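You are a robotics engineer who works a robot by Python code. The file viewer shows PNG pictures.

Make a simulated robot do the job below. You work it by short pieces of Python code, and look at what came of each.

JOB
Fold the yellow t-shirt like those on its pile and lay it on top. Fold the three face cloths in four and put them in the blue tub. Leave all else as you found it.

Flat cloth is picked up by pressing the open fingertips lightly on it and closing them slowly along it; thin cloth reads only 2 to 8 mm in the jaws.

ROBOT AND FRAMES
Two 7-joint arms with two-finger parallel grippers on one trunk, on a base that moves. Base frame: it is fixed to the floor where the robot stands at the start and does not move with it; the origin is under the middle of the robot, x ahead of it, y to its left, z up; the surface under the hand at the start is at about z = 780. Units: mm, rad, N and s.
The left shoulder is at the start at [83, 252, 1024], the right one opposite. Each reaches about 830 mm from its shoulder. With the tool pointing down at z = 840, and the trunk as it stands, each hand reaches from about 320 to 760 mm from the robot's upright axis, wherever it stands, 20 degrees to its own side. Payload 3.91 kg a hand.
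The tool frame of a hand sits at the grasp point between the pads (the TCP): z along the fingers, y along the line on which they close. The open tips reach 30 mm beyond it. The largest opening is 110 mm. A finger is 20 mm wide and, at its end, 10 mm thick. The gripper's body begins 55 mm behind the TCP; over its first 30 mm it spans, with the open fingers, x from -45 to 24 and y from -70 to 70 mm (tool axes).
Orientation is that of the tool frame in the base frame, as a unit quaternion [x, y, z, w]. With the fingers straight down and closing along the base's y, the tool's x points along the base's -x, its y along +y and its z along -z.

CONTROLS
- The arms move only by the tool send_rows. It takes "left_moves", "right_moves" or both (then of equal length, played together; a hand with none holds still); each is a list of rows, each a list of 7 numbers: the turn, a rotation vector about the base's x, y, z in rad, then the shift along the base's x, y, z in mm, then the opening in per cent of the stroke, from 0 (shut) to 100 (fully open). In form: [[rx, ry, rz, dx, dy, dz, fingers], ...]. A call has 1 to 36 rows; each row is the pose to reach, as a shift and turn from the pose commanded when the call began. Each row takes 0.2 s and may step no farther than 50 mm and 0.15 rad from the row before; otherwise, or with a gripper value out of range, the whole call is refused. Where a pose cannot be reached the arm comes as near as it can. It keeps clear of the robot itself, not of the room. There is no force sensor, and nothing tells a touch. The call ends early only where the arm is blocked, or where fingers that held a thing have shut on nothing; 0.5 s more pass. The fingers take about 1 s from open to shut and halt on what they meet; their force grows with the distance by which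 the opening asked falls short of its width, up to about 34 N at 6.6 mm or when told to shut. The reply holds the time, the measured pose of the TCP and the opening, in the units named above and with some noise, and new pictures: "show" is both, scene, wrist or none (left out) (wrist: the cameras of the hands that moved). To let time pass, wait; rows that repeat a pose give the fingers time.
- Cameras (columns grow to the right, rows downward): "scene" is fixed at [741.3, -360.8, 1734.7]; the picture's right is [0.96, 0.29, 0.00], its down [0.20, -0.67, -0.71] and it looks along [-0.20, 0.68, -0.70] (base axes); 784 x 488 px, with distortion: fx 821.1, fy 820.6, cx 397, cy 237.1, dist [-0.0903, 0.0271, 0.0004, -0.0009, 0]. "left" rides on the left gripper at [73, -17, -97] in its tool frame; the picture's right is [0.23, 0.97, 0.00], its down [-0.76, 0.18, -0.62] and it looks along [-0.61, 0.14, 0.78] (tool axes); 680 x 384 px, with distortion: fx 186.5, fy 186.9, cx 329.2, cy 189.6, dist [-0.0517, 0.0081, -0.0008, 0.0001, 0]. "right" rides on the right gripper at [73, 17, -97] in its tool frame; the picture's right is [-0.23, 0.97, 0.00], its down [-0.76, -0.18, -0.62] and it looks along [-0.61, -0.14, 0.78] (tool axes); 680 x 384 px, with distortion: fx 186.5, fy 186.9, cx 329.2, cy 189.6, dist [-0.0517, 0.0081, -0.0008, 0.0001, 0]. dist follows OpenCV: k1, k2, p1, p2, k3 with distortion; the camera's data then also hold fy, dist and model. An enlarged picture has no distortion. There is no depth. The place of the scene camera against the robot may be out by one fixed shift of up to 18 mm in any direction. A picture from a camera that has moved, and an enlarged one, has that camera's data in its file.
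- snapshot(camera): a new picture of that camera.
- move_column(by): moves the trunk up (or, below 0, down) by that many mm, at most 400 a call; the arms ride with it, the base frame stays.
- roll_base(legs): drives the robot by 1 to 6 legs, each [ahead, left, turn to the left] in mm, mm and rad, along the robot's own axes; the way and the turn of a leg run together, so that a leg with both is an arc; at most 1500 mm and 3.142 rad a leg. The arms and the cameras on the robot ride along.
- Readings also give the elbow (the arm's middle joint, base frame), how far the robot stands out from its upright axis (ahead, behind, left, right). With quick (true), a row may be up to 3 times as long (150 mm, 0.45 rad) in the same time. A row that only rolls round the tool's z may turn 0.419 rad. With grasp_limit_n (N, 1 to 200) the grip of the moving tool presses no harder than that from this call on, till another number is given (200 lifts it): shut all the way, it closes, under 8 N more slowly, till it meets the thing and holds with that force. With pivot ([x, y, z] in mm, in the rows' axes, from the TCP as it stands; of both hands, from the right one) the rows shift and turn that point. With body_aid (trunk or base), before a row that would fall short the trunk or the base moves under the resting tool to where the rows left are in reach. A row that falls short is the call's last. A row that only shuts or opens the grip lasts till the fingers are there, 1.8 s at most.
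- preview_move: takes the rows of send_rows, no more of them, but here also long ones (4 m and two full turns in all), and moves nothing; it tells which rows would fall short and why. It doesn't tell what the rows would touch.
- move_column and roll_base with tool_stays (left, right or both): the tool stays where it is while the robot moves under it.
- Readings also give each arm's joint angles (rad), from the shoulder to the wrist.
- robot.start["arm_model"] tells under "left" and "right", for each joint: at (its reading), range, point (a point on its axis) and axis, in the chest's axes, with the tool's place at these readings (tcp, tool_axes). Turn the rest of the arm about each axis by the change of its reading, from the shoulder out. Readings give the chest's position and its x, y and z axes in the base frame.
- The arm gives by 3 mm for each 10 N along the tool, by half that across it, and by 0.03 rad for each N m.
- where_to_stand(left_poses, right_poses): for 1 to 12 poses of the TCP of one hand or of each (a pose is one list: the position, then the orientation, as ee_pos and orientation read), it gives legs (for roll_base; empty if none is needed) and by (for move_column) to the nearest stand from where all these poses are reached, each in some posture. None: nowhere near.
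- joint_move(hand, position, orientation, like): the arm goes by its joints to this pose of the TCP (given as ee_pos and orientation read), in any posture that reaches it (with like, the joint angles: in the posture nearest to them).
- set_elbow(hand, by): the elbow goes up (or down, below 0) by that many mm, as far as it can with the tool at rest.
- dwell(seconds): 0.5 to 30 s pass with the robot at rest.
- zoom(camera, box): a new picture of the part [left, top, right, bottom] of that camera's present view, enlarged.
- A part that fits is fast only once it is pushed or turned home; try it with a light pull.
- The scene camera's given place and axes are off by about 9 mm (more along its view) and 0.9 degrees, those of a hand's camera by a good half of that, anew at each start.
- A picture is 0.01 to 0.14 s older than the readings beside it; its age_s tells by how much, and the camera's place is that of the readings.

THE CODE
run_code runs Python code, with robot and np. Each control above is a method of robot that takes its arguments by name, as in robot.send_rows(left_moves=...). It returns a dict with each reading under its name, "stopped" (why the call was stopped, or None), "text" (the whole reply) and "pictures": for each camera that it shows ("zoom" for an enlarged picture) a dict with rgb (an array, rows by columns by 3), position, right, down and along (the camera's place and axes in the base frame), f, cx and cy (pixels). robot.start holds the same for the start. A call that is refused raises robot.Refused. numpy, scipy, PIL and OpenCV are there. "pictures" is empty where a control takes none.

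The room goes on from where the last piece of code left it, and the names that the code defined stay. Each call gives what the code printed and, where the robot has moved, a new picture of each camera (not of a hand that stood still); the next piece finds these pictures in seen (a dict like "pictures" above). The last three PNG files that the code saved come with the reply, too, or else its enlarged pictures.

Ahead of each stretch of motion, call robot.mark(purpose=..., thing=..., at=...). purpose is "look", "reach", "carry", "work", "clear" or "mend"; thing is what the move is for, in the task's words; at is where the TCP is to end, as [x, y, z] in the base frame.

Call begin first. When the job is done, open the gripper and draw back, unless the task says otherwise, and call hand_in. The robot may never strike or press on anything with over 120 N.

Request:
begin()

```text
The code runs in /workdir/runs/start0.
t: 0.0
left_ee_pos: [333.7, 495.3, 930.0]
left_orientation: [0.002, 1.0, -0.001, -0.003]
left_grip_width: 110.0
left_joint angles: [1.22, 1.99, -0.555, 2.131, 1.916, -1.485, 0.307]
left_elbow: [34.1, 563.0, 1137.9]
right_ee_pos: [363.7, 57.6, 916.1]
right_orientation: [0.003, 1.0, 0.0, 0.001]
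right_grip_width: 110.0
right_joint angles: [2.211, 0.052, -1.356, 1.883, -1.466, 1.765, -1.29]
right_elbow: [416.0, -240.0, 1043.9]
trunk travel left (down, up): [-285.0, 230.0]
robot x, y, heading: [-0.5, -1.1, -0.003]
stands out: [480.0, 320.0, 630.0, 310.0]
chest position: [66.6, -0.2, 1035.6]
chest axes: [[0.825, 0.0, -0.5651], [0.0, 1.0, 0.0], [0.5651, 0.0, 0.825]]
at 0 s; pictures: scene, right, left
```

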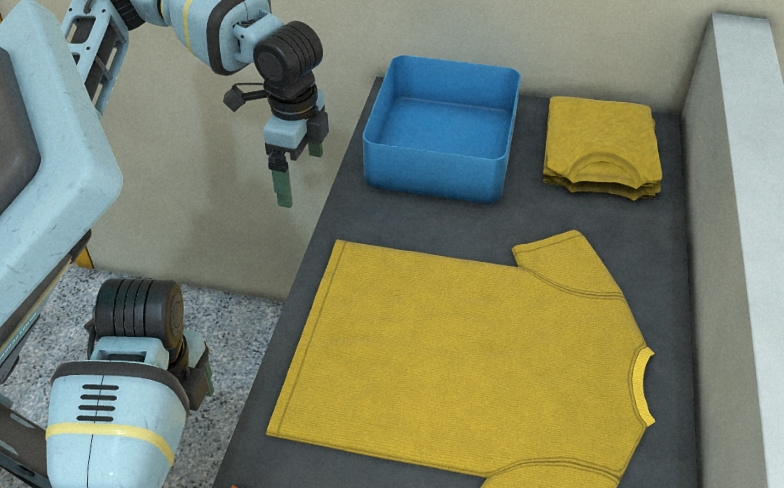

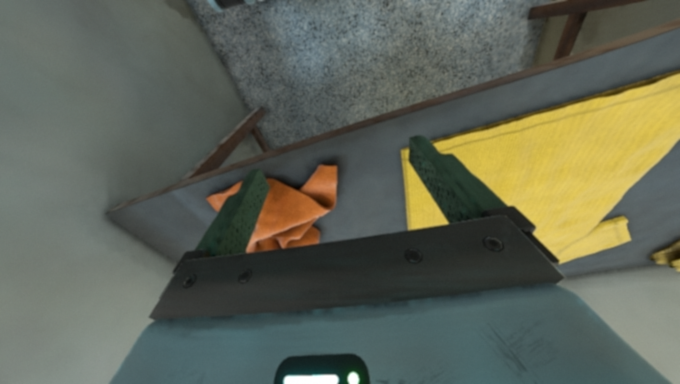

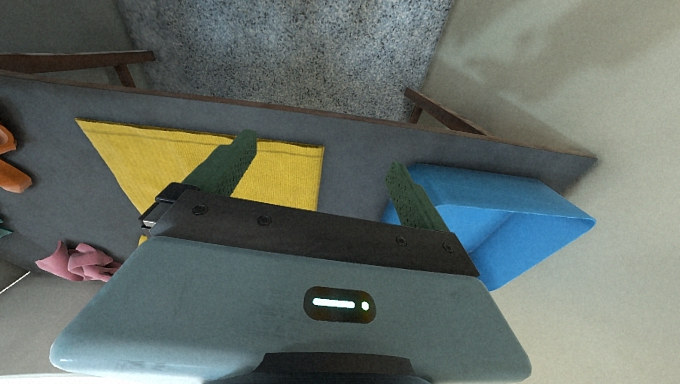

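```python
import cv2, json
from PIL import Image
st=robot.start
print(st.keys())
for k,v in st['pictures'].items():
    print(k,{a:(b if a!='rgb' else b.shape) for a,b in v.items()})
print(st['text'])
print(st['arm_model'])
r=robot.zoom(camera='scene',box=[520,80,690,220])
Image.fromarray(r['pictures']['zoom']['rgb']).save('z1.png')
print({a:(b if a!='rgb' else b.shape) for a,b in r['pictures']['zoom'].items()})
r=robot.zoom(camera='left',box=[0,80,200,320])
Image.fromarray(r['pictures']['zoom']['rgb']).save('z2.png')
r=robot.zoom(camera='right',box=[100,100,420,290])
Image.fromarray(r['pictures']['zoom']['rgb']).save('z3.png')
```

```text
dict_keys(['stopped', 'text', 't', 'left_ee_pos', 'left_orientation', 'left_grip_width', 'left_joint angles', 'left_elbow', 'right_ee_pos', 'right_orientation', 'right_grip_width', 'right_joint angles', 'right_elbow', 'trunk travel left (down, up)', 'robot x, y, heading', 'stands out', 'chest position', 'chest axes', 'pictures', 'arm_model'])
scene {'position': array([ 741.3, -360.8, 1734.7]), 'right': array([0.9579, 0.2871, 0.    ]), 'down': array([ 0.2018, -0.6734, -0.7112]), 'along': array([-0.2042,  0.6812, -0.703 ]), 'f': 821.1, 'cx': 397.0, 'cy': 237.1, 'fy': 820.6, 'dist': array([-0.0903,  0.0271,  0.0004, -0.0009,  0.    ]), 'model': 'radial', 'age_s': 0.069, 'rgb': (488, 784, 3)}
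right {'position': array([ 290.5,   74.4, 1013.6]), 'right': array([ 2.323e-01,  9.727e-01, -7.000e-04]), 'down': array([ 0.7597, -0.181 ,  0.6245]), 'along': array([ 0.6073, -0.1457, -0.781 ]), 'f': 186.5, 'cx': 329.2, 'cy': 189.6, 'fy': 186.9, 'dist': array([-0.0517,  0.0081, -0.0008,  0.0001,  0.    ]), 'model': 'radial', 'age_s': 0.077, 'rgb': (384, 680, 3)}
left {'position': array([ 261.6,  479.8, 1027.9]), 'right': array([-0.2243,  0.9745, -0.0012]), 'down': array([0.7654, 0.177 , 0.6187]), 'along': array([ 0.6032,  0.1379, -0.7856]), 'f': 186.5, 'cx': 329.2, 'cy': 189.6, 'fy': 186.9, 'dist': array([-0.0517,  0.0081, -0.0008,  0.0001,  0.    ]), 'model': 'radial', 'age_s': 0.065, 'rgb': (384, 680, 3)}
t: 0.0
left_ee_pos: [333.7, 495.3, 930.0]
left_orientation: [0.002, 1.0, -0.001, -0.003]
left_grip_width: 110.0
left_joint angles: [1.22, 1.99, -0.555, 2.131, 1.916, -1.485, 0.307]
left_elbow: [34.1, 563.0, 1137.9]
right_ee_pos: [363.7, 57.6, 916.1]
right_orientation: [0.003, 1.0, 0.0, 0.001]
right_grip_width: 110.0
right_joint angles: [2.211, 0.052, -1.356, 1.883, -1.466, 1.765, -1.29]
right_elbow: [416.0, -240.0, 1043.9]
trunk travel left (down, up): [-285.0, 230.0]
robot x, y, heading: [-0.5, -1.1, -0.003]
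stands out: [480.0, 320.0, 630.0, 310.0]
chest position: [66.6, -0.2, 1035.6]
chest axes: [[0.825, 0.0, -0.5651], [0.0, 1.0, 0.0], [0.5651, 0.0, 0.825]]
{'left': {'at': [1.21999, 1.98898, -0.55467, 2.1307, 1.9169, -1.48562, 0.307], 'range': [[-1.15192, 2.96706], [-0.40143, 2.56563], [-2.56563, 2.56563], [0.03491, 2.51327], [-2.86234, 2.86234], [-2.00713, 2.00713], [-3.00197, 3.00197]], 'point': [[20.0, 182.0, 0.0], [20.0, 252.0, 0.0], [-18.1, 343.2, 13.9], [-84.6, 562.5, 65.4], [-0.6, 559.3, 124.5], [173.5, 495.8, 221.0], [204.3, 495.6, 175.5]], 'axis': [[0.0, -1.0, 0.0], [0.3437, 0.0, 0.9391], [0.3814, -0.9138, -0.1396], [0.5485, 0.3452, -0.7615], [-0.833, 0.3041, -0.4622], [-0.2538, -0.9524, -0.1692], [-0.5607, 0.0024, 0.828]], 'slides': [False, False, False, False, False, False, False], 'tcp': [280.0, 495.3, 63.7], 'tool_axes': [[-0.828, 0.003, -0.5607], [0.0038, 1.0, -0.0003], [0.5607, -0.0024, -0.828]]}, 'right': {'at': [2.21098, 0.05184, -1.35647, 1.88373, -1.46625, 1.76505, -1.29015], 'range': [[-1.15192, 2.96706], [-0.40143, 2.56563], [-2.56563, 2.56563], [0.03491, 2.51327], [-2.86234, 2.86234], [-2.00713, 2.00713], [-3.00197, 3.00197]], 'point': [[20.0, -182.0, 0.0], [20.0, -252.0, 0.0], [100.0, -257.2, 59.6], [284.0, -240.0, 204.5], [273.7, -139.6, 224.2], [205.0, 57.7, 225.7], [236.1, 57.6, 180.4]], 'axis': [[0.0, -1.0, 0.0], [0.5973, 0.0, -0.802], [0.8009, -0.0518, 0.5965], [-0.5925, -0.2124, 0.7771], [-0.3288, 0.9444, 0.0074], [-0.7933, -0.272, -0.5448], [0.5663, -0.0008, -0.8242]], 'slides': [False, False, False, False, False, False, False], 'tcp': [312.6, 57.5, 69.1], 'tool_axes': [[-0.8242, 0.0052, -0.5663], [0.0047, 1.0, 0.0023], [0.5663, -0.0008, -0.8242]]}}
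{'position': array([ 741.3, -360.8, 1734.7]), 'right': array([0.9579, 0.2871, 0.    ]), 'down': array([ 0.2018, -0.6734, -0.7112]), 'along': array([-0.2042,  0.6812, -0.703 ]), 'f': 2813.6, 'cx': -329.4, 'cy': 547.1, 'age_s': 0.069, 'rgb': (488, 784, 3)}
at 0 s; pictures: z1.png, z2.png, z3.png
```

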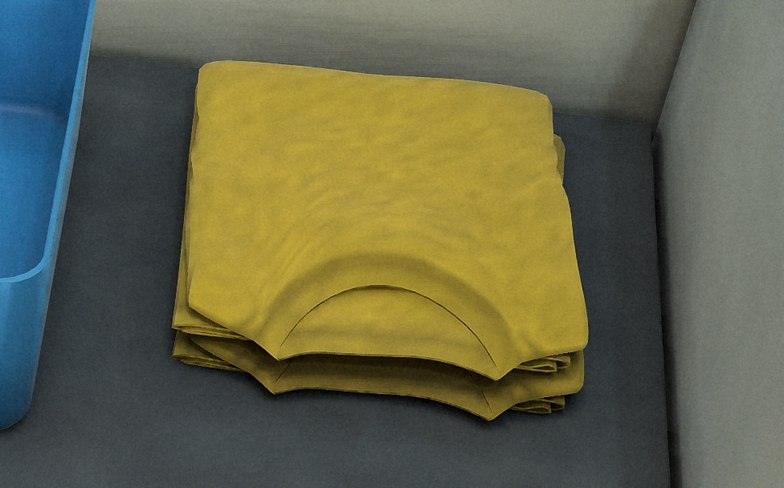

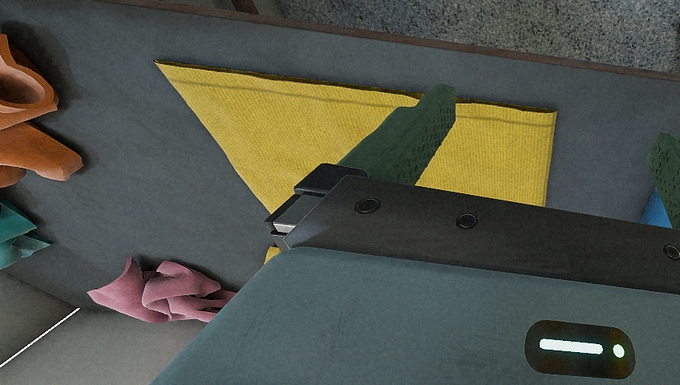

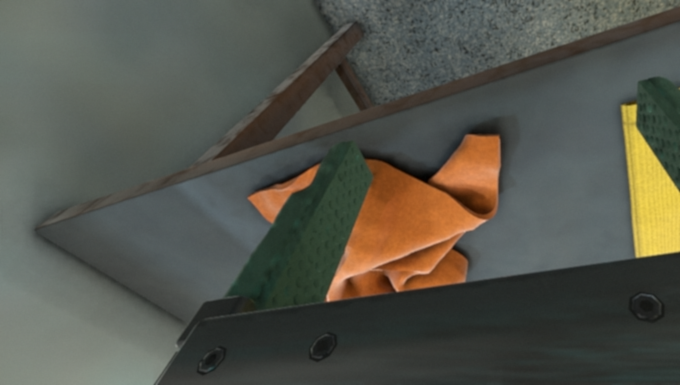

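```python
from scipy.spatial.transform import Rotation as Rot
def K(c): return np.array([[c['f'],0,c['cx']],[0,c.get('fy',c['f']),c['cy']],[0,0,1.]])
def D(c): return np.array(c.get('dist',[0,0,0,0,0]),float)
def Rm(c):
    M=np.array([c['right'],c['down'],c['along']],float)
    u,s,vt=np.linalg.svd(M); return u@vt
def ray(c,uv):
    p=cv2.undistortPointsIter(np.array([[uv]],float),K(c),D(c),None,None,(3,100,1e-9))[0,0]
    d=Rm(c).T@np.array([p[0],p[1],1.]); return d/np.linalg.norm(d)
def hit(c,uv,z=780.):
    d=ray(c,uv); o=np.array(c['position'],float); return o+d*(z-o[2])/d[2]
def proj(c,P):
    P=np.array(P,float).reshape(-1,3)
    q=(P-np.array(c['position'],float))@Rm(c).T
    z=np.maximum(q[:,2],1e-3); x=q[:,0]/z;y=q[:,1]/z
    k1,k2,p1,p2,k3=D(c); r2=x*x+y*y
    s=1+k1*r2+k2*r2**2+k3*r2**3
    u=c['f']*(x*s+2*p1*x*y+p2*(r2+2*x*x))+c['cx']; v=c.get('fy',c['f'])*(y*s+p1*(r2+2*y*y)+2*p2*x*y)+c['cy']
    bad=(q[:,2]<1)|(r2>8)
    u[bad]=-1e4;v[bad]=-1e4
    return np.stack([u,v],1)
def tri(obs):
    A=np.zeros((3,3));b=np.zeros(3)
    for c,uv in obs:
        d=ray(c,uv);M=np.eye(3)-np.outer(d,d);A+=M;b+=M@np.array(c['position'],float)
    p=np.linalg.solve(A,b)
    return p,[round(float(np.linalg.norm(np.cross(p-np.array(c['position']),ray(c,uv)))),1) for c,uv in obs]
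def top(c,xr,yr,z=780.,s=1.0,name=None,grid=50,raw=False):
    # picture: right = -y, up = +x
    xs=np.arange(xr[1],xr[0],-1/s); ys=np.arange(yr[1],yr[0],-1/s)
    Y,X=np.meshgrid(ys,xs)
    uv=proj(c,np.stack([X.ravel(),Y.ravel(),np.full(X.size,z)],1)).astype(np.float32)
    im=cv2.remap(c['rgb'],uv[:,0].reshape(X.shape),uv[:,1].reshape(X.shape),cv2.INTER_CUBIC)
    if raw: return im
    im=gridon(im,xr,yr,s,grid)
    if name: Image.fromarray(im).save(name)
    return im
def gridon(im,xr,yr,s,grid=50):
    im=np.ascontiguousarray(im); ov=im.copy()
    gx=range(int(np.ceil(xr[0]/grid)*grid),int(xr[1])+1,grid); gy=range(int(np.ceil(yr[0]/grid)*grid),int(yr[1])+1,grid)
    for x in gx: cv2.line(ov,(0,int(round((xr[1]-x)*s))),(im.shape[1],int(round((xr[1]-x)*s))),(255,255,255),1)
    for y in gy: cv2.line(ov,(int(round((yr[1]-y)*s)),0),(int(round((yr[1]-y)*s)),im.shape[0]),(255,255,255),1)
    im=cv2.addWeighted(ov,0.25,im,0.75,0)
    for x in gx: cv2.putText(im,str(x),(2,int((xr[1]-x)*s)-2),0,0.38,(255,255,255),1,cv2.LINE_AA)
    for y in gy: cv2.putText(im,str(y),(int((yr[1]-y)*s)+2,11),0,0.38,(255,255,255),1,cv2.LINE_AA)
    return im
P=st['pictures']
top(P['scene'],(250,1150),(-100,1150),s=0.9,name='a.png',grid=100)
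top(P['left'],(250,1250),(-700,1150),s=0.7,name='b.png',grid=100)
top(P['right'],(250,1250),(-700,1150),s=0.7,name='c.png',grid=100)
```

```text
at 0 s; pictures: a.png, b.png, c.png
```

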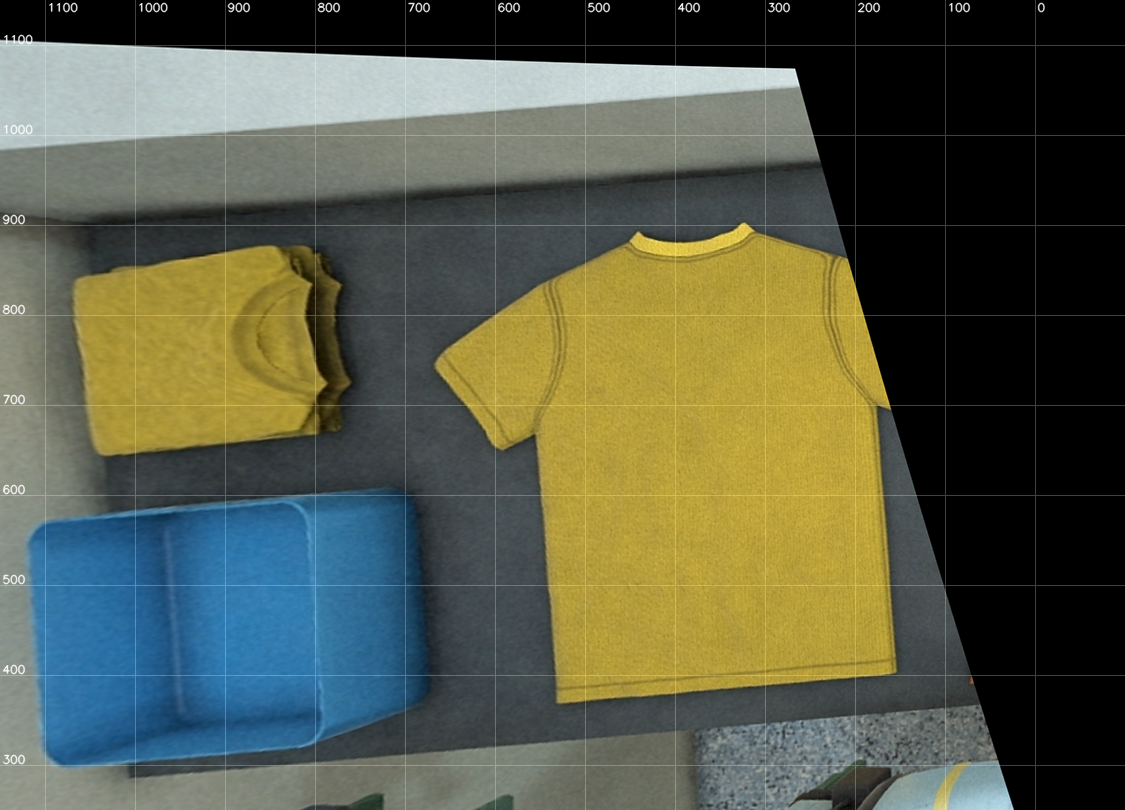

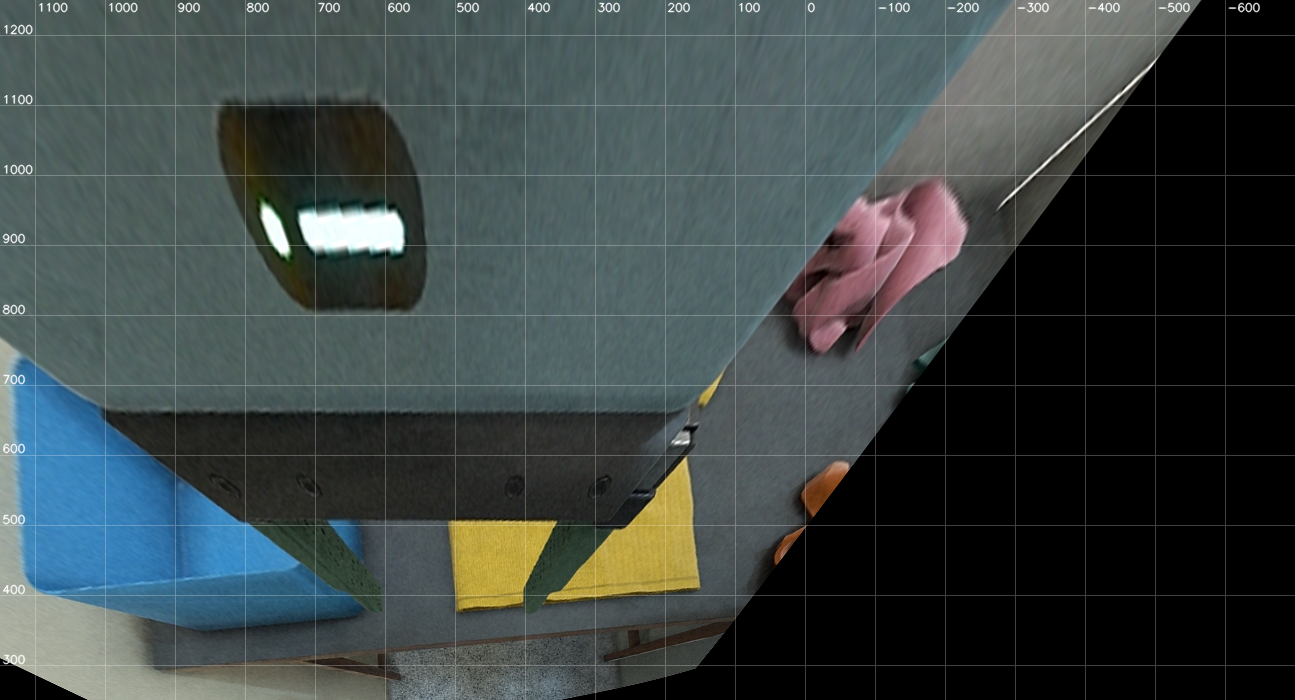

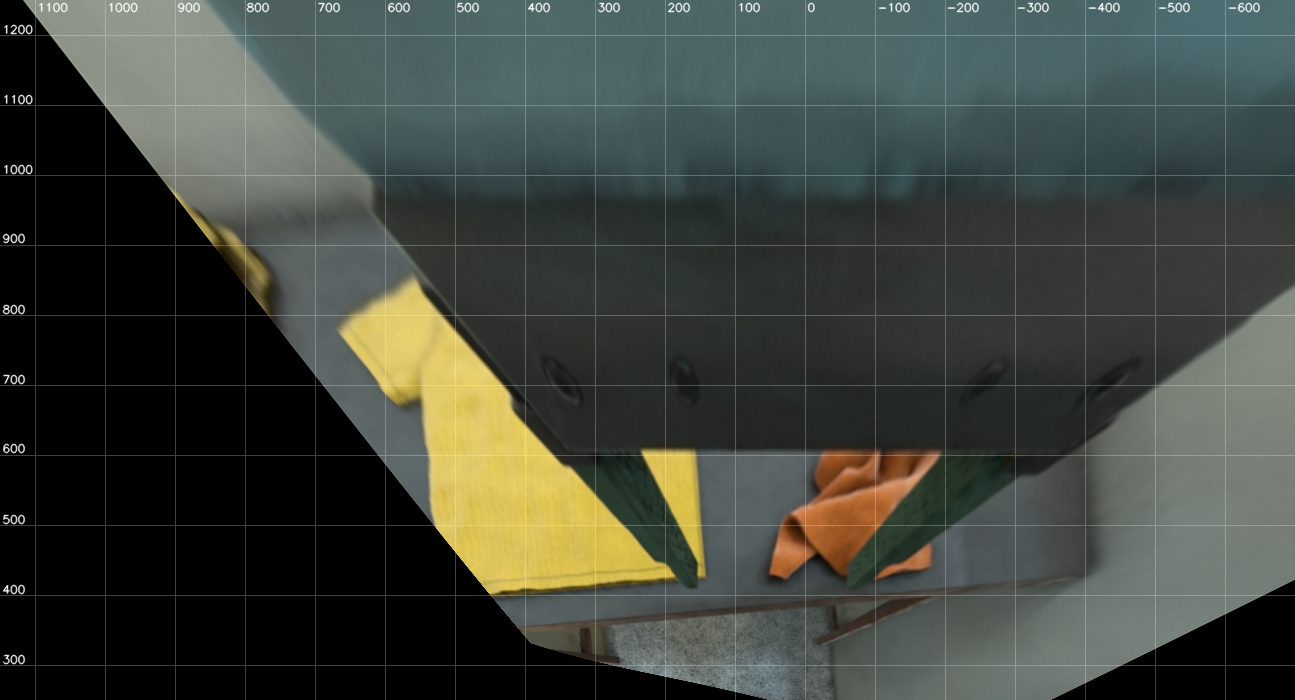

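```python
def Z(cam,box,name=None):
    r=robot.zoom(camera=cam,box=[int(b) for b in box]); c=r['pictures']['zoom']
    if name: Image.fromarray(c['rgb']).save(name)
    return c
z1=Z('scene',[600,160,680,210],'z1.png')
z2=Z('scene',[530,150,610,200],'z2.png')
z3=Z('scene',[560,320,740,440],'z3.png')
```

```text
at 0 s; pictures: z1.png, z2.png, z3.png
```

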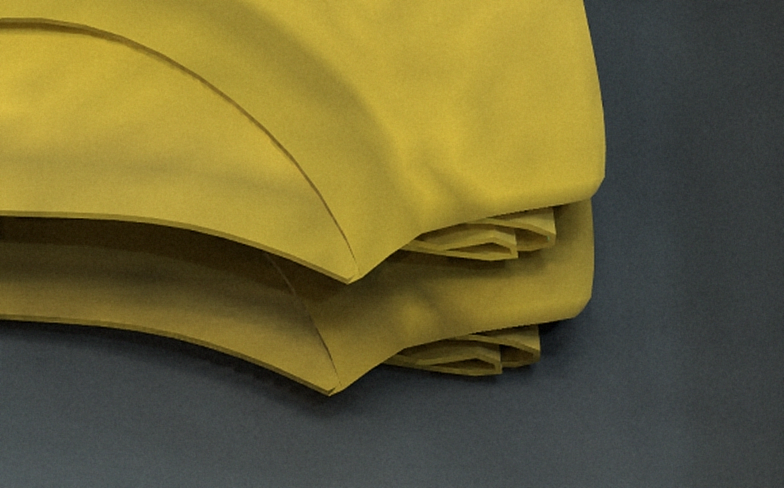

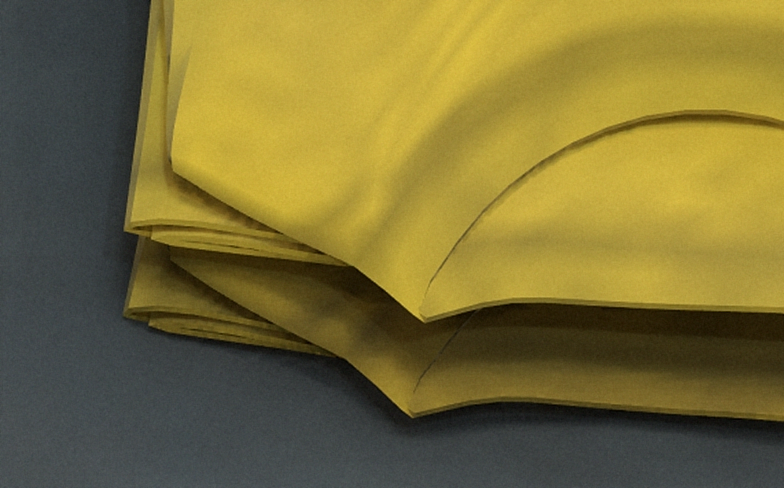

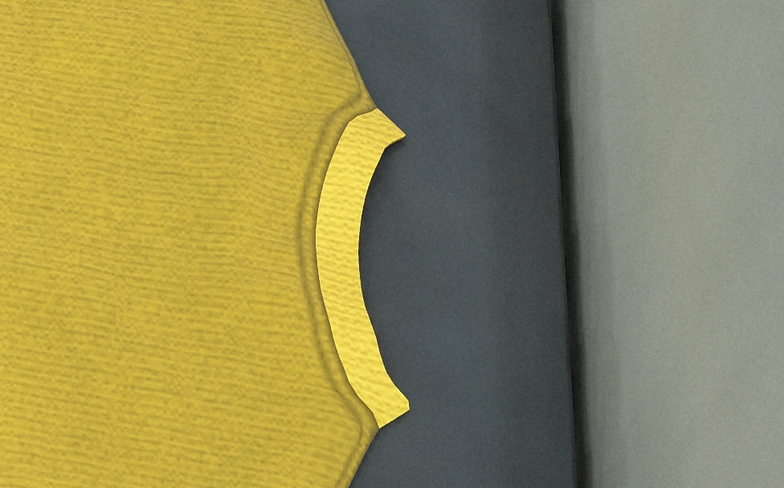

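```python
import time
S,Lc,Rc=P['scene'],P['left'],P['right']
zl=Z('left',[50,95,110,140],'z1.png'); zl2=Z('left',[295,125,355,170],'z2.png'); zr=Z('right',[375,130,435,175],'z3.png')
print(tri([(Lc,(76,118)),(Rc,(402,150))]),tri([(Lc,(76,118)),(Rc,(402,150)),(S,(267,434))]))
print(tri([(Lc,(325,147)),(S,(335,240))]))
print('table corner',tri([(Lc,(597,159)),(S,(377,77))]))
for uv in [(280,298),(95,266)]: print('wall floor',hit(S,uv,0))
for uv in [(405,92),(420,90),(455,5),(153,55)]: print('L floor',hit(Lc,uv,0))
for uv in [(262,110),(250,108),(195,10),(530,12),(230,8)]: print('R floor',hit(Rc,uv,0))
print('R corner',hit(Rc,(107,213)))
```

```text
(array([419.81709651, 144.56269023, 777.19668266]), [8.0, 8.0]) (array([413.36720359, 148.20597364, 785.22069102]), [8.4, 11.3, 6.7])
(array([372.95766165, 502.66356158, 800.92580132]), [6.3, 6.3])
table corner (array([293.55727272, 998.57481878, 762.14507149]), [18.9, 18.9])
wall floor [-6.70141477e+00  9.93639890e+02  2.27373675e-13]
wall floor [-576.51113738  950.45754391    0.        ]
L floor [355.62640098 892.53197583   0.        ]
L floor [328.54913631 962.40436166   0.        ]
L floor [  2.79689606 946.1947342    0.        ]
L floor [ 460.11879568 -319.4360578     0.        ]
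R floor [ 477.6259012 -333.9807841    0.       ]
R floor [ 452.63678613 -391.04286342    0.        ]
R floor [  42.23006097 -430.2099302     0.        ]
R floor [360.62452817 909.97384873   0.        ]
R floor [  74.51884876 -287.15111891    0.        ]
R corner [ 429.62998619 -398.2074355   780.        ]
at 0 s; pictures: z1.png, z2.png, z3.png
```

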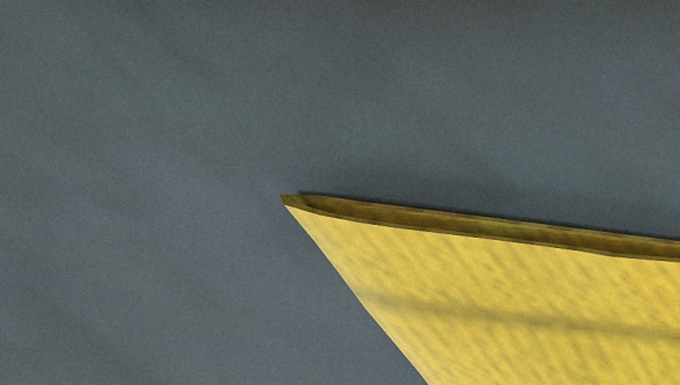

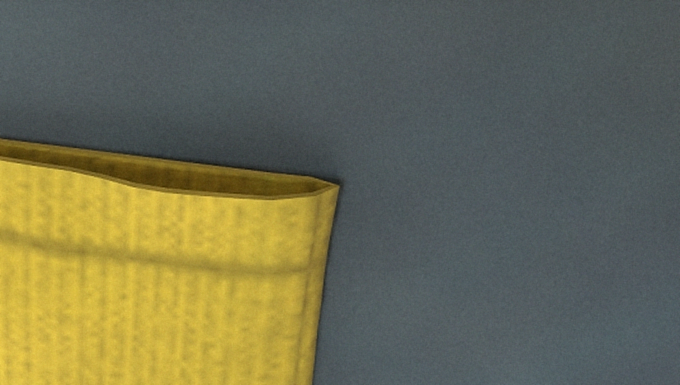

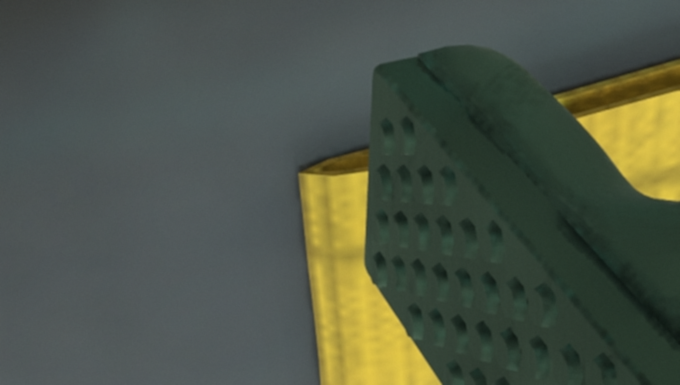

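```python
def toolR(r,h): return Rot.from_quat(r[h+'_orientation']).as_matrix()
def tp(r,h,p): return np.array(r[h+'_ee_pos'])+np.array(p,float).reshape(-1,3)@toolR(r,h).T
def draw(c,pts,name,col=(255,0,0)):
    im=np.ascontiguousarray(c['rgb']).copy()
    for u,v in proj(c,pts):
        if abs(u)<3000 and abs(v)<3000: cv2.circle(im,(int(round(u)),int(round(v))),3,col,1)
    Image.fromarray(im).save(name)
tips=[[sx*10,sy*w,30] for sx in(-1,1) for sy in(-1,1) for w in (55,65)]
zs=Z('scene',[230,120,370,215]); draw(zs,tp(st,'left',tips),'z1.png')
zl3=Z('left',[200,100,440,235]); draw(zl3,tp(st,'left',tips),'z2.png')
zr3=Z('right',[215,105,455,240]); draw(zr3,tp(st,'right',tips),'z3.png')
print(proj(zs,tp(st,'left',tips)))
```

```text
[[366.75612859 510.98791867]
 [353.70937003 533.77339083]
 [501.15876542 276.26083862]
 [512.60552366 256.26968218]
 [302.67443642 496.92515878]
 [289.31053881 519.55516613]
 [440.37338535 263.75005396]
 [452.10334906 243.88689931]]
at 0 s; pictures: z1.png, z2.png, z3.png
```

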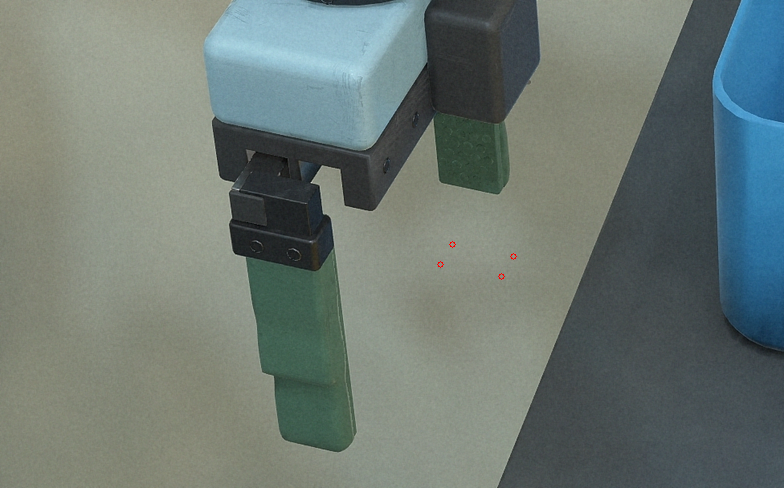

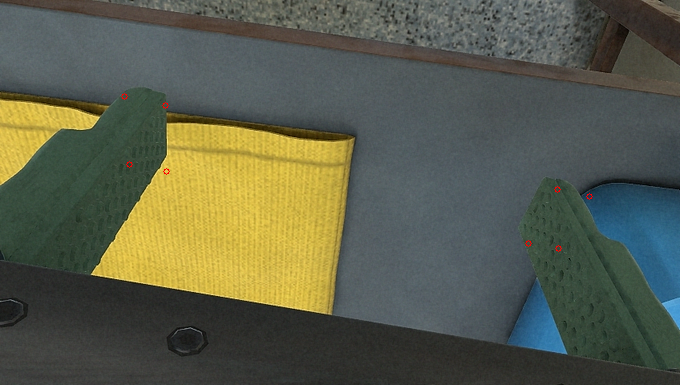

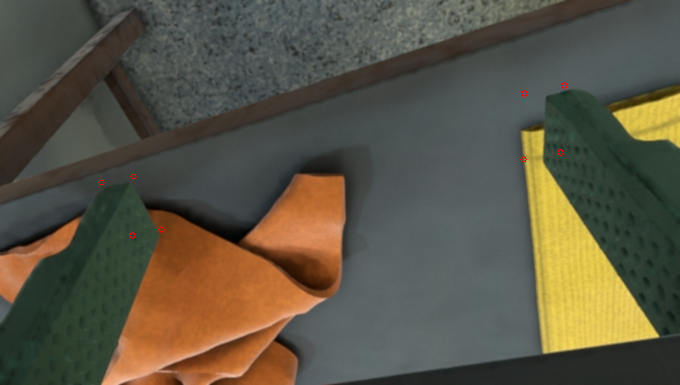

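```python
zA=Z('scene',[240,400,330,460]); zB=Z('scene',[305,215,395,275]); zC=Z('scene',[340,45,430,105]); zD=Z('scene',[500,215,610,285])
zE=Z('left',[550,135,630,180]); zF=Z('right',[580,200,680,280]); zG=Z('right',[150,0,350,60]); zH=Z('scene',[0,0,400,488])
def mont(cs,name,n=2):
    ims=[c['rgb'] if isinstance(c,dict) else c for c in cs]; h=max(i.shape[0] for i in ims); w=max(i.shape[1] for i in ims)
    out=np.zeros((h*((len(ims)+n-1)//n),w*n,3),np.uint8)
    for k,i in enumerate(ims): out[(k//n)*h:(k//n)*h+i.shape[0],(k%n)*w:(k%n)*w+i.shape[1]]=i
    Image.fromarray(out).save(name)
mont([zA,zB,zC,zD],'z1.png'); mont([zE,zF,zG],'z2.png'); mont([zH],'z3.png',1)
```

```text
at 0 s; pictures: z1.png, z2.png, z3.png
```

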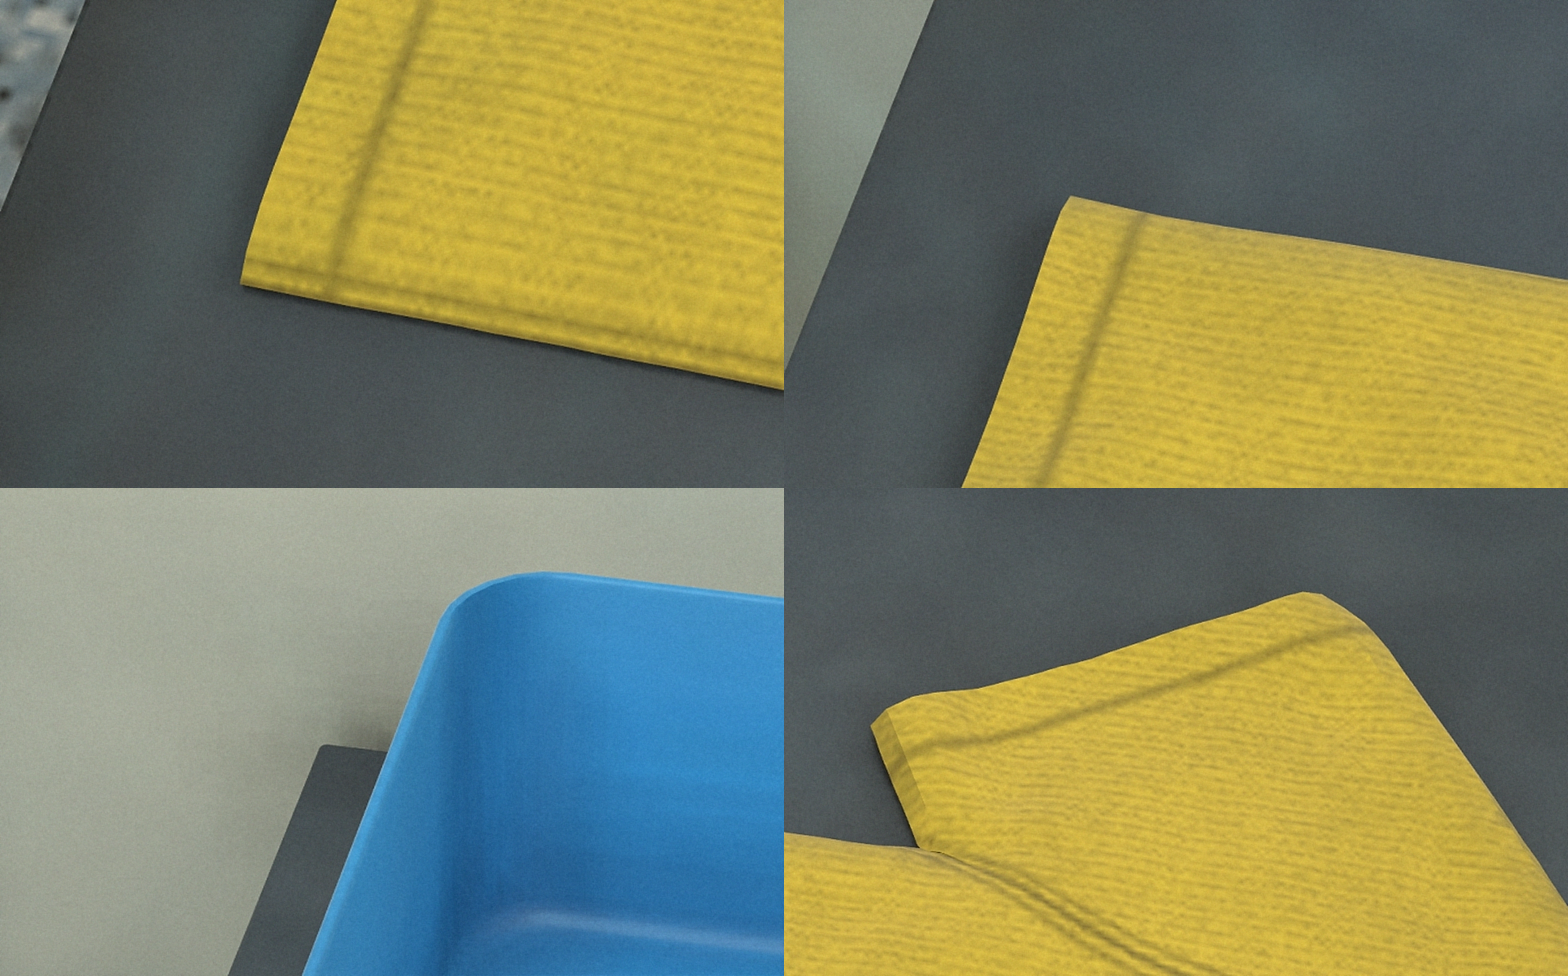

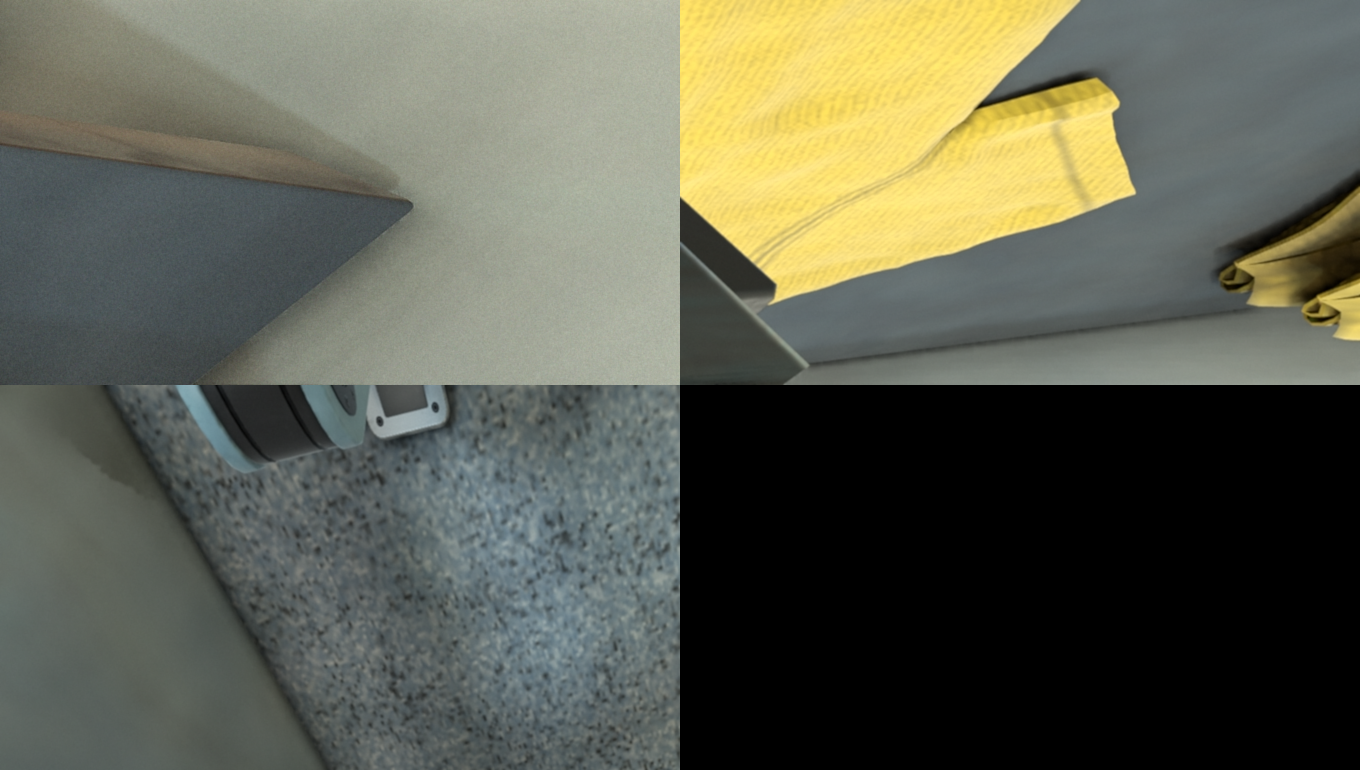

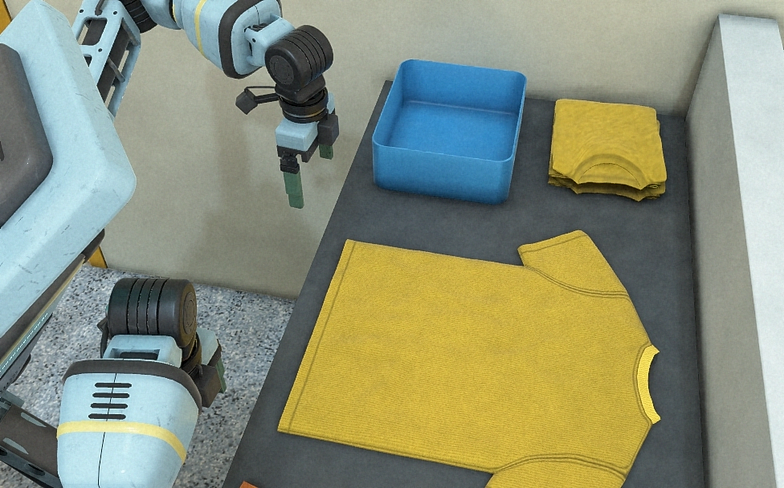

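```python
from scipy.optimize import least_squares
CAL={'scene':np.zeros(6),'left':np.zeros(6),'right':np.zeros(6)}   # rot (camera axes), shift (camera axes)
def cc(c,which,par=None):
    p=CAL[which] if par is None else par
    M=Rm(c); M2=Rot.from_rotvec(p[:3]).as_matrix().T@M
    d=dict(c); d['right'],d['down'],d['along']=M2; d['position']=np.array(c['position'],float)+M.T@p[3:]
    return d
# observations: (point name, camera name, picture, uv, sigma in mm)
OBS=[('HR','left',zl,(283,200),2),('HR','right',zr,(300,172),2),('HR','scene',zA,(241,285),1),
     ('HL','left',zl2,(339,184),2),('HL','scene',zB,(1070-784,197),1.5),
     ('TC','left',zE,(416,205),3),('TC','scene',zC,(322,743-488),1),
     ('S1','right',zF,(1097-680,79),3),('S1','scene',zD,(871-784,726-488),1),
     ('S2','right',zF,(1136-680,193),5),('S2','scene',zD,(1315-784,592-488),3)]
PZ={'HR':3,'HL':3,'TC':0,'S1':3,'S2':5}   # height over the table
FIX=[('scene',zs,(440,182),tp(st,'left',[10,55,30])[0],3.5),('scene',zs,(502,193),tp(st,'left',[-10,55,30])[0],3.5),
     ('scene',zs,(356,434),tp(st,'left',[-10,-55,30])[0],3.5),
     ('left',zl3,(166,95),tp(st,'left',[10,-54,30])[0],1.5),('left',zl3,(166,160),tp(st,'left',[-10,-54,30])[0],1.5),
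     ('left',zl3,(545,179),tp(st,'left',[10,54,30])[0],1.5),('left',zl3,(519,229),tp(st,'left',[-10,54,30])[0],1.5),
     ('right',zr3,(546,95),tp(st,'right',[10,54,30])[0],1.5),('right',zr3,(544,160),tp(st,'right',[-10,54,30])[0],1.5),
     ('right',zr3,(131,184),tp(st,'right',[10,-54,30])[0],1.5),('right',zr3,(158,235),tp(st,'right',[-10,-54,30])[0],1.5)]
ZT=780.; ZSIG=[780.,6.]
def rayres(c,uv,p):
    d=ray(c,uv); v=p-c['position']; e=v-d*(v@d); return e
def bundle(verbose=True):
    global ZT,PTS
    names=sorted({o[0] for o in OBS}); cams=['scene','left','right']
    p0=[]
    for n in names:
        o=[o for o in OBS if o[0]==n][0]; p0+=list(hit(cc(o[2],o[1]),o[3],ZT+(PZ.get(n) or 0)))
    x0=np.concatenate([np.concatenate([CAL[c] for c in cams]),[ZT],p0])
    def f(x,show=False):
        par={c:x[6*i:6*i+6] for i,c in enumerate(cams)}; zt=x[18]; pts={n:x[19+3*i:22+3*i] for i,n in enumerate(names)}
        r=[par['scene'][:3]/0.011,par['scene'][3:]/np.array([9,9,14]),par['left'][:3]/0.007,par['left'][3:]/3.5,par['right'][:3]/0.007,par['right'][3:]/3.5,[(zt-ZSIG[0])/ZSIG[1]]]
        for n,cn,c,uv,s in OBS:
            e=rayres(cc(c,cn,par[cn]),uv,pts[n]); r.append(e/s)
            if show: print(n,cn,e.round(1))
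        for n in names:
            if PZ.get(n) is not None: r.append([(pts[n][2]-zt-PZ[n])/1.5])
        for cn,c,uv,p,s in FIX:
            e=rayres(cc(c,cn,par[cn]),uv,p); r.append(e/s)
            if show: print('fix',cn,e.round(1))
        return np.concatenate(r)
    s=least_squares(f,x0,x_scale=np.array(([0.01]*3+[5]*3)*3+[5]*(1+len(p0))))
    if verbose: f(s.x,True)
    for i,c in enumerate(cams): CAL[c]=s.x[6*i:6*i+6]; print(c,np.degrees(CAL[c][:3]).round(2),CAL[c][3:].round(1))
    ZT=s.x[18]; PTS={n:s.x[19+3*i:22+3*i] for i,n in enumerate(names)}; print('ZT',ZT,'cost',s.cost); print({k:v.round(1).tolist() for k,v in PTS.items()})
bundle()
top(cc(S,'scene'),(250,1150),(-100,1150),z=ZT,s=0.9,name='a.png',grid=100)
a=top(cc(Lc,'left'),(250,1050),(-500,1050),z=ZT,s=0.8,grid=100)
b=top(cc(Rc,'right'),(250,1050),(-500,1050),z=ZT,s=0.8,grid=100)
mont([a,b],'b.png',1)
```

```text
HR left [ 1.2 -0.9  1.9]
HR right [-2.9 -0.6 -1.8]
HR scene [0.4 0.4 0. ]
HL left [0.7 0.  0.4]
HL scene [-0.4 -0.   0.1]
TC left [1.  1.4 2.7]
TC scene [-0.1 -0.2 -0.2]
S1 right [-1.5  1.  -0.3]
S1 scene [ 0.2 -0.1 -0.1]
S2 right [-1.4  0.9 -0.5]
S2 scene [ 0.5 -0.3 -0.3]
fix scene [-1.6 -0.1  0.6]
fix scene [-1.6 -0.7  0.1]
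fix scene [-0.4  0.9  1. ]
fix left [-0.5  0.4 -0.3]
fix left [-0.3  0.6 -0.3]
fix left [-0.8 -0.1 -0.4]
fix left [ 0.3 -0.4 -0. ]
fix right [ 0.6 -1.  -0. ]
fix right [ 1.8 -1.5  0.6]
fix right [-0.6  0.7 -0.7]
fix right [ 0.9  1.2 -0.1]
scene [-0.91 -0.25 -0.78] [ 6.8  2.  16.9]
left [-0.37 -0.04 -0.15] [ 1.6  3.2 -3.2]
right [ 0.38  0.07 -0.47] [-2.2 -1.9  7.8]
ZT 774.7570931076261 cost 15.43658753220444
{'HL': [383.0, 502.0, 777.4], 'HR': [419.9, 137.8, 777.6], 'S1': [655.8, 565.0, 778.1], 'S2': [746.6, 637.3, 779.9], 'TC': [298.1, 957.3, 774.5]}
at 0 s; pictures: a.png, b.png
```

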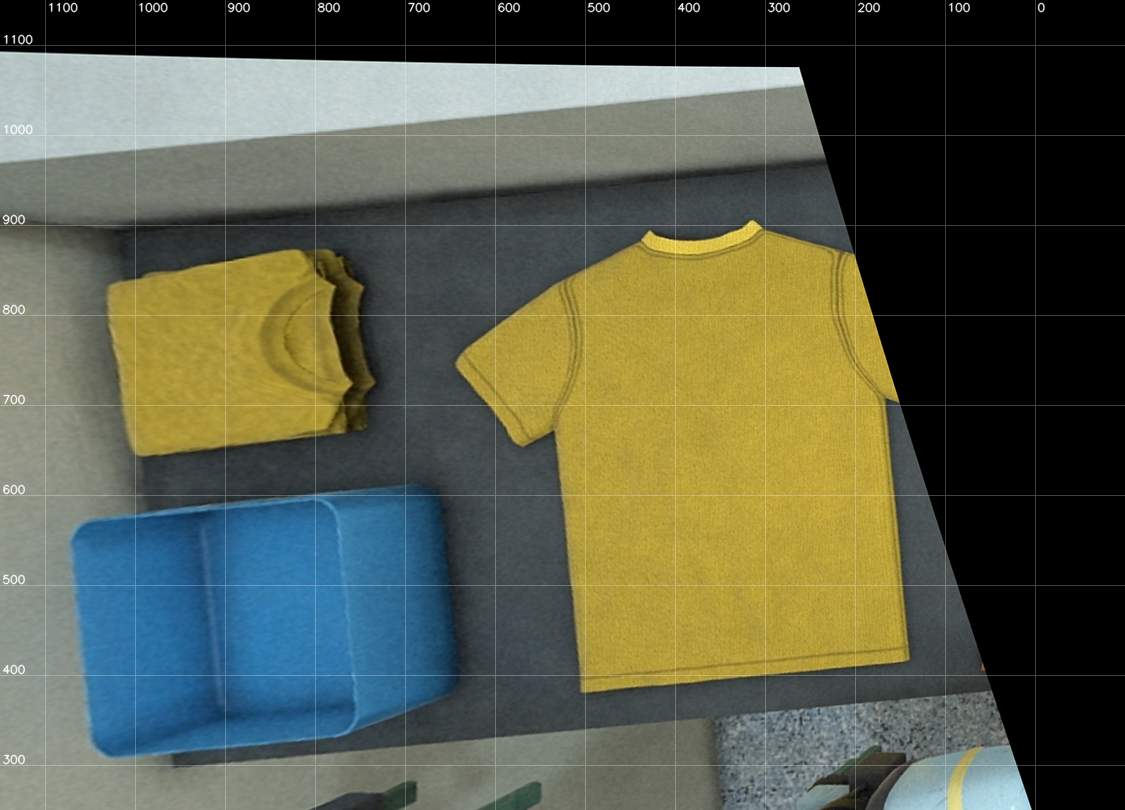

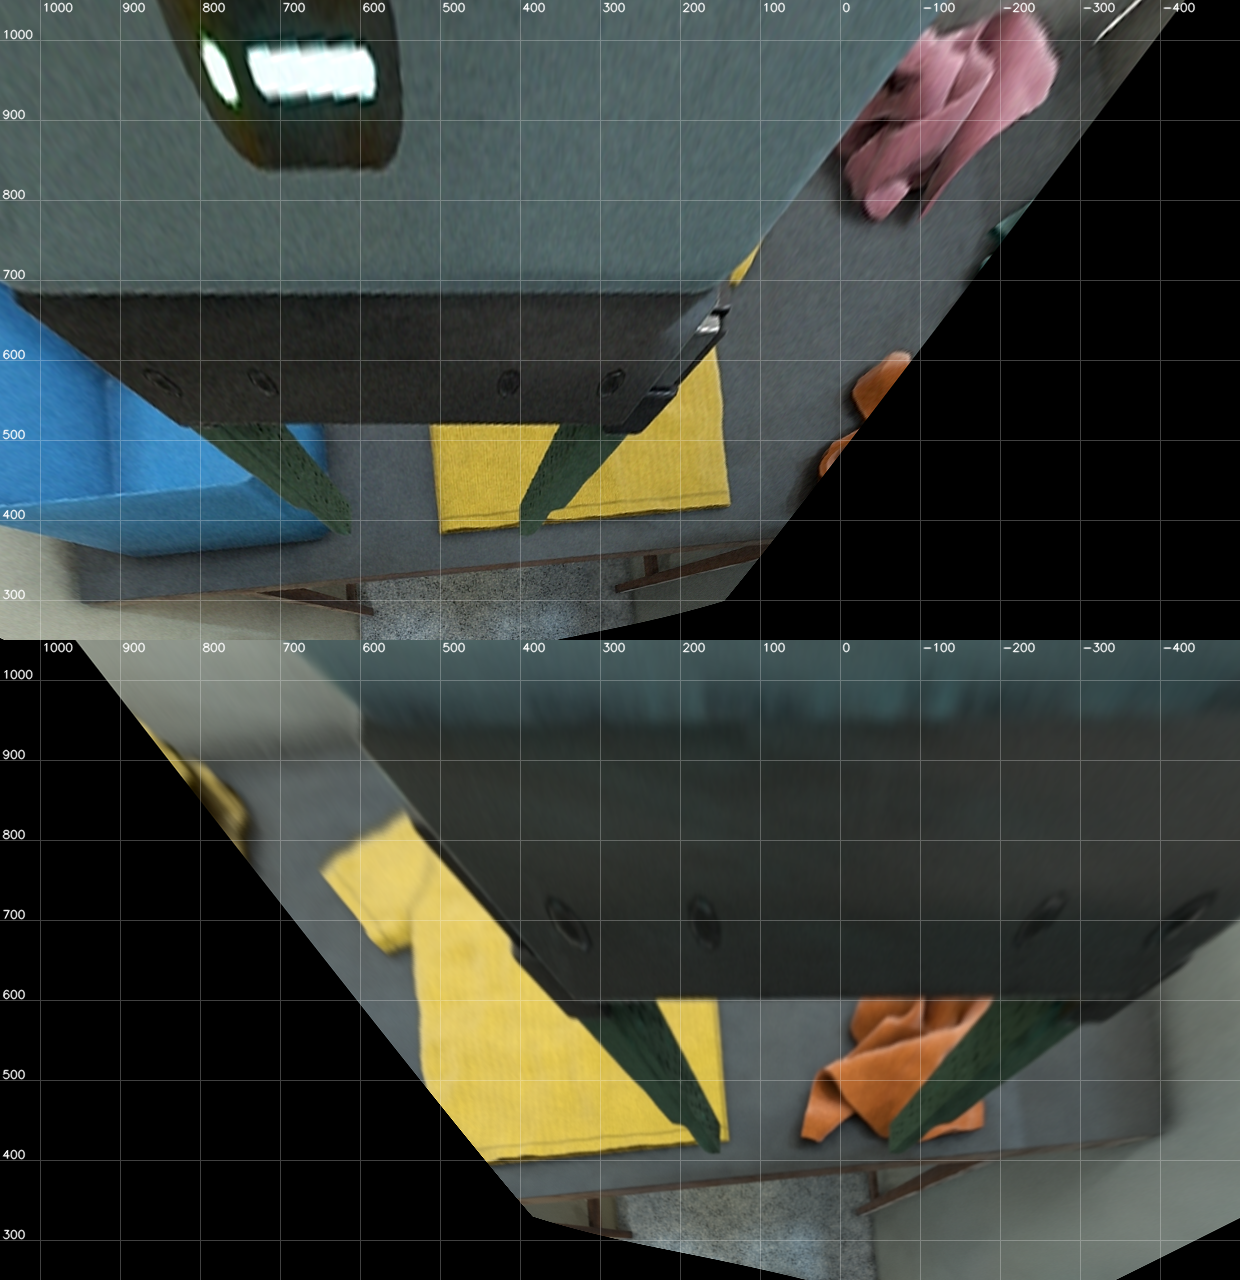

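```python
from scipy.spatial.transform import Slerp
from scipy.interpolate import CubicSpline, PchipInterpolator
TH=0.093; RT=Rot.from_euler('z',TH).as_matrix()      # table -> base
def t2b(p): return np.array(p,float)@RT.T
def b2t(p): return np.array(p,float)@RT
def ct(c,which):
    d=cc(c,which)
    for k in('position','right','down','along'): d[k]=b2t(d[k])
    return d
R0=np.diag([-1.,1,-1])
def ori(yaw=0,fu=0,fv=0):
    # yaw in degrees from the default; then the fingers lean by fu toward +u and fv toward +v
    return Rot.from_rotvec(np.radians([fv,-fu,0])).as_matrix()@Rot.from_euler('z',yaw,degrees=True).as_matrix()@R0
def tcp(tip,R): return np.array(tip,float)-30*R[:,2]
def pose7(tip,R,base=None):
    p=tcp(tip,R)
    if base is not None:   # as if the robot stood at base=(u,v,heading in table frame): map to the present stand
        Rb=Rot.from_euler('z',base[2]).as_matrix(); p=Rb.T@(p-[base[0],base[1],0]); R=Rb.T@R
        x,y,h=LAST['robot x, y, heading']; Rc_=Rot.from_euler('z',h).as_matrix()
        return list(map(float,Rc_@p+[x,y,0]))+list(map(float,Rot.from_matrix(Rc_@R).as_quat()))
    return list(map(float,t2b(p)))+list(map(float,Rot.from_matrix(RT@R).as_quat()))
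LAST=st
for k,v in PTS.items(): print(k,b2t(v).round(1))
St=ct(S,'scene')
top(St,(350,1050),(0,1000),z=ZT+3,s=1.3,name='a.png',grid=50)
for u0 in (60,100,130,160,200):
    L=[pose7([802,555,775],ori(0,10),(u0,281,0)),pose7([802,380,920],ori(0,10),(u0,281,0)),pose7([802,210,790],ori(0,10,30),(u0,281,0))]
    R=[pose7([440,455,775],ori(0,-10),(u0,281,0)),pose7([440,310,790],ori(0,-10,30),(u0,281,0))]
    r=robot.where_to_stand(left_poses=L,right_poses=R); print(u0,'side',r['text'][:200])
    L=[pose7([440,360,775],ori(-90,-20),(u0,281,0)),pose7([905,360,775],ori(-90,10),(u0,281,0))]
    R=[pose7([440,200,775],ori(90,-20),(u0,281,0)),pose7([905,200,775],ori(90,10),(u0,281,0))]
    r=robot.where_to_stand(left_poses=L,right_poses=R); print(u0,'half',r['text'][:200])
```

```text
HL [428.  464.3 777.4]
HR [430.8  98.2 777.6]
S1 [705.5 501.7 778.1]
S2 [802.6 565.2 779.9]
TC [385.7 925.4 774.5]
60 side legs: None
by: None
60 half legs: [[225.0, 0.0, 0.0]]
by: 100.0
100 side legs: [[150.0, 300.0, 0.0], [0.0, 0.0, -1.047]]
by: 0.0
100 half legs: [[225.0, 75.0, 0.0], [0.0, 0.0, -0.262]]
by: 100.0
130 side legs: None
by: None
130 half legs: [[150.0, 0.0, 0.0]]
by: 100.0
160 side legs: [[150.0, 300.0, 0.0], [0.0, 0.0, -1.047]]
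by: 100.0
160 half legs: [[150.0, 0.0, 0.0]]
by: 100.0
200 side legs: [[150.0, 300.0, 0.0], [0.0, 0.0, -1.571]]
by: 200.0
200 half legs: [[75.0, 0.0, 0.0]]
by: 100.0
at 0 s; pictures: scene, a.png
```

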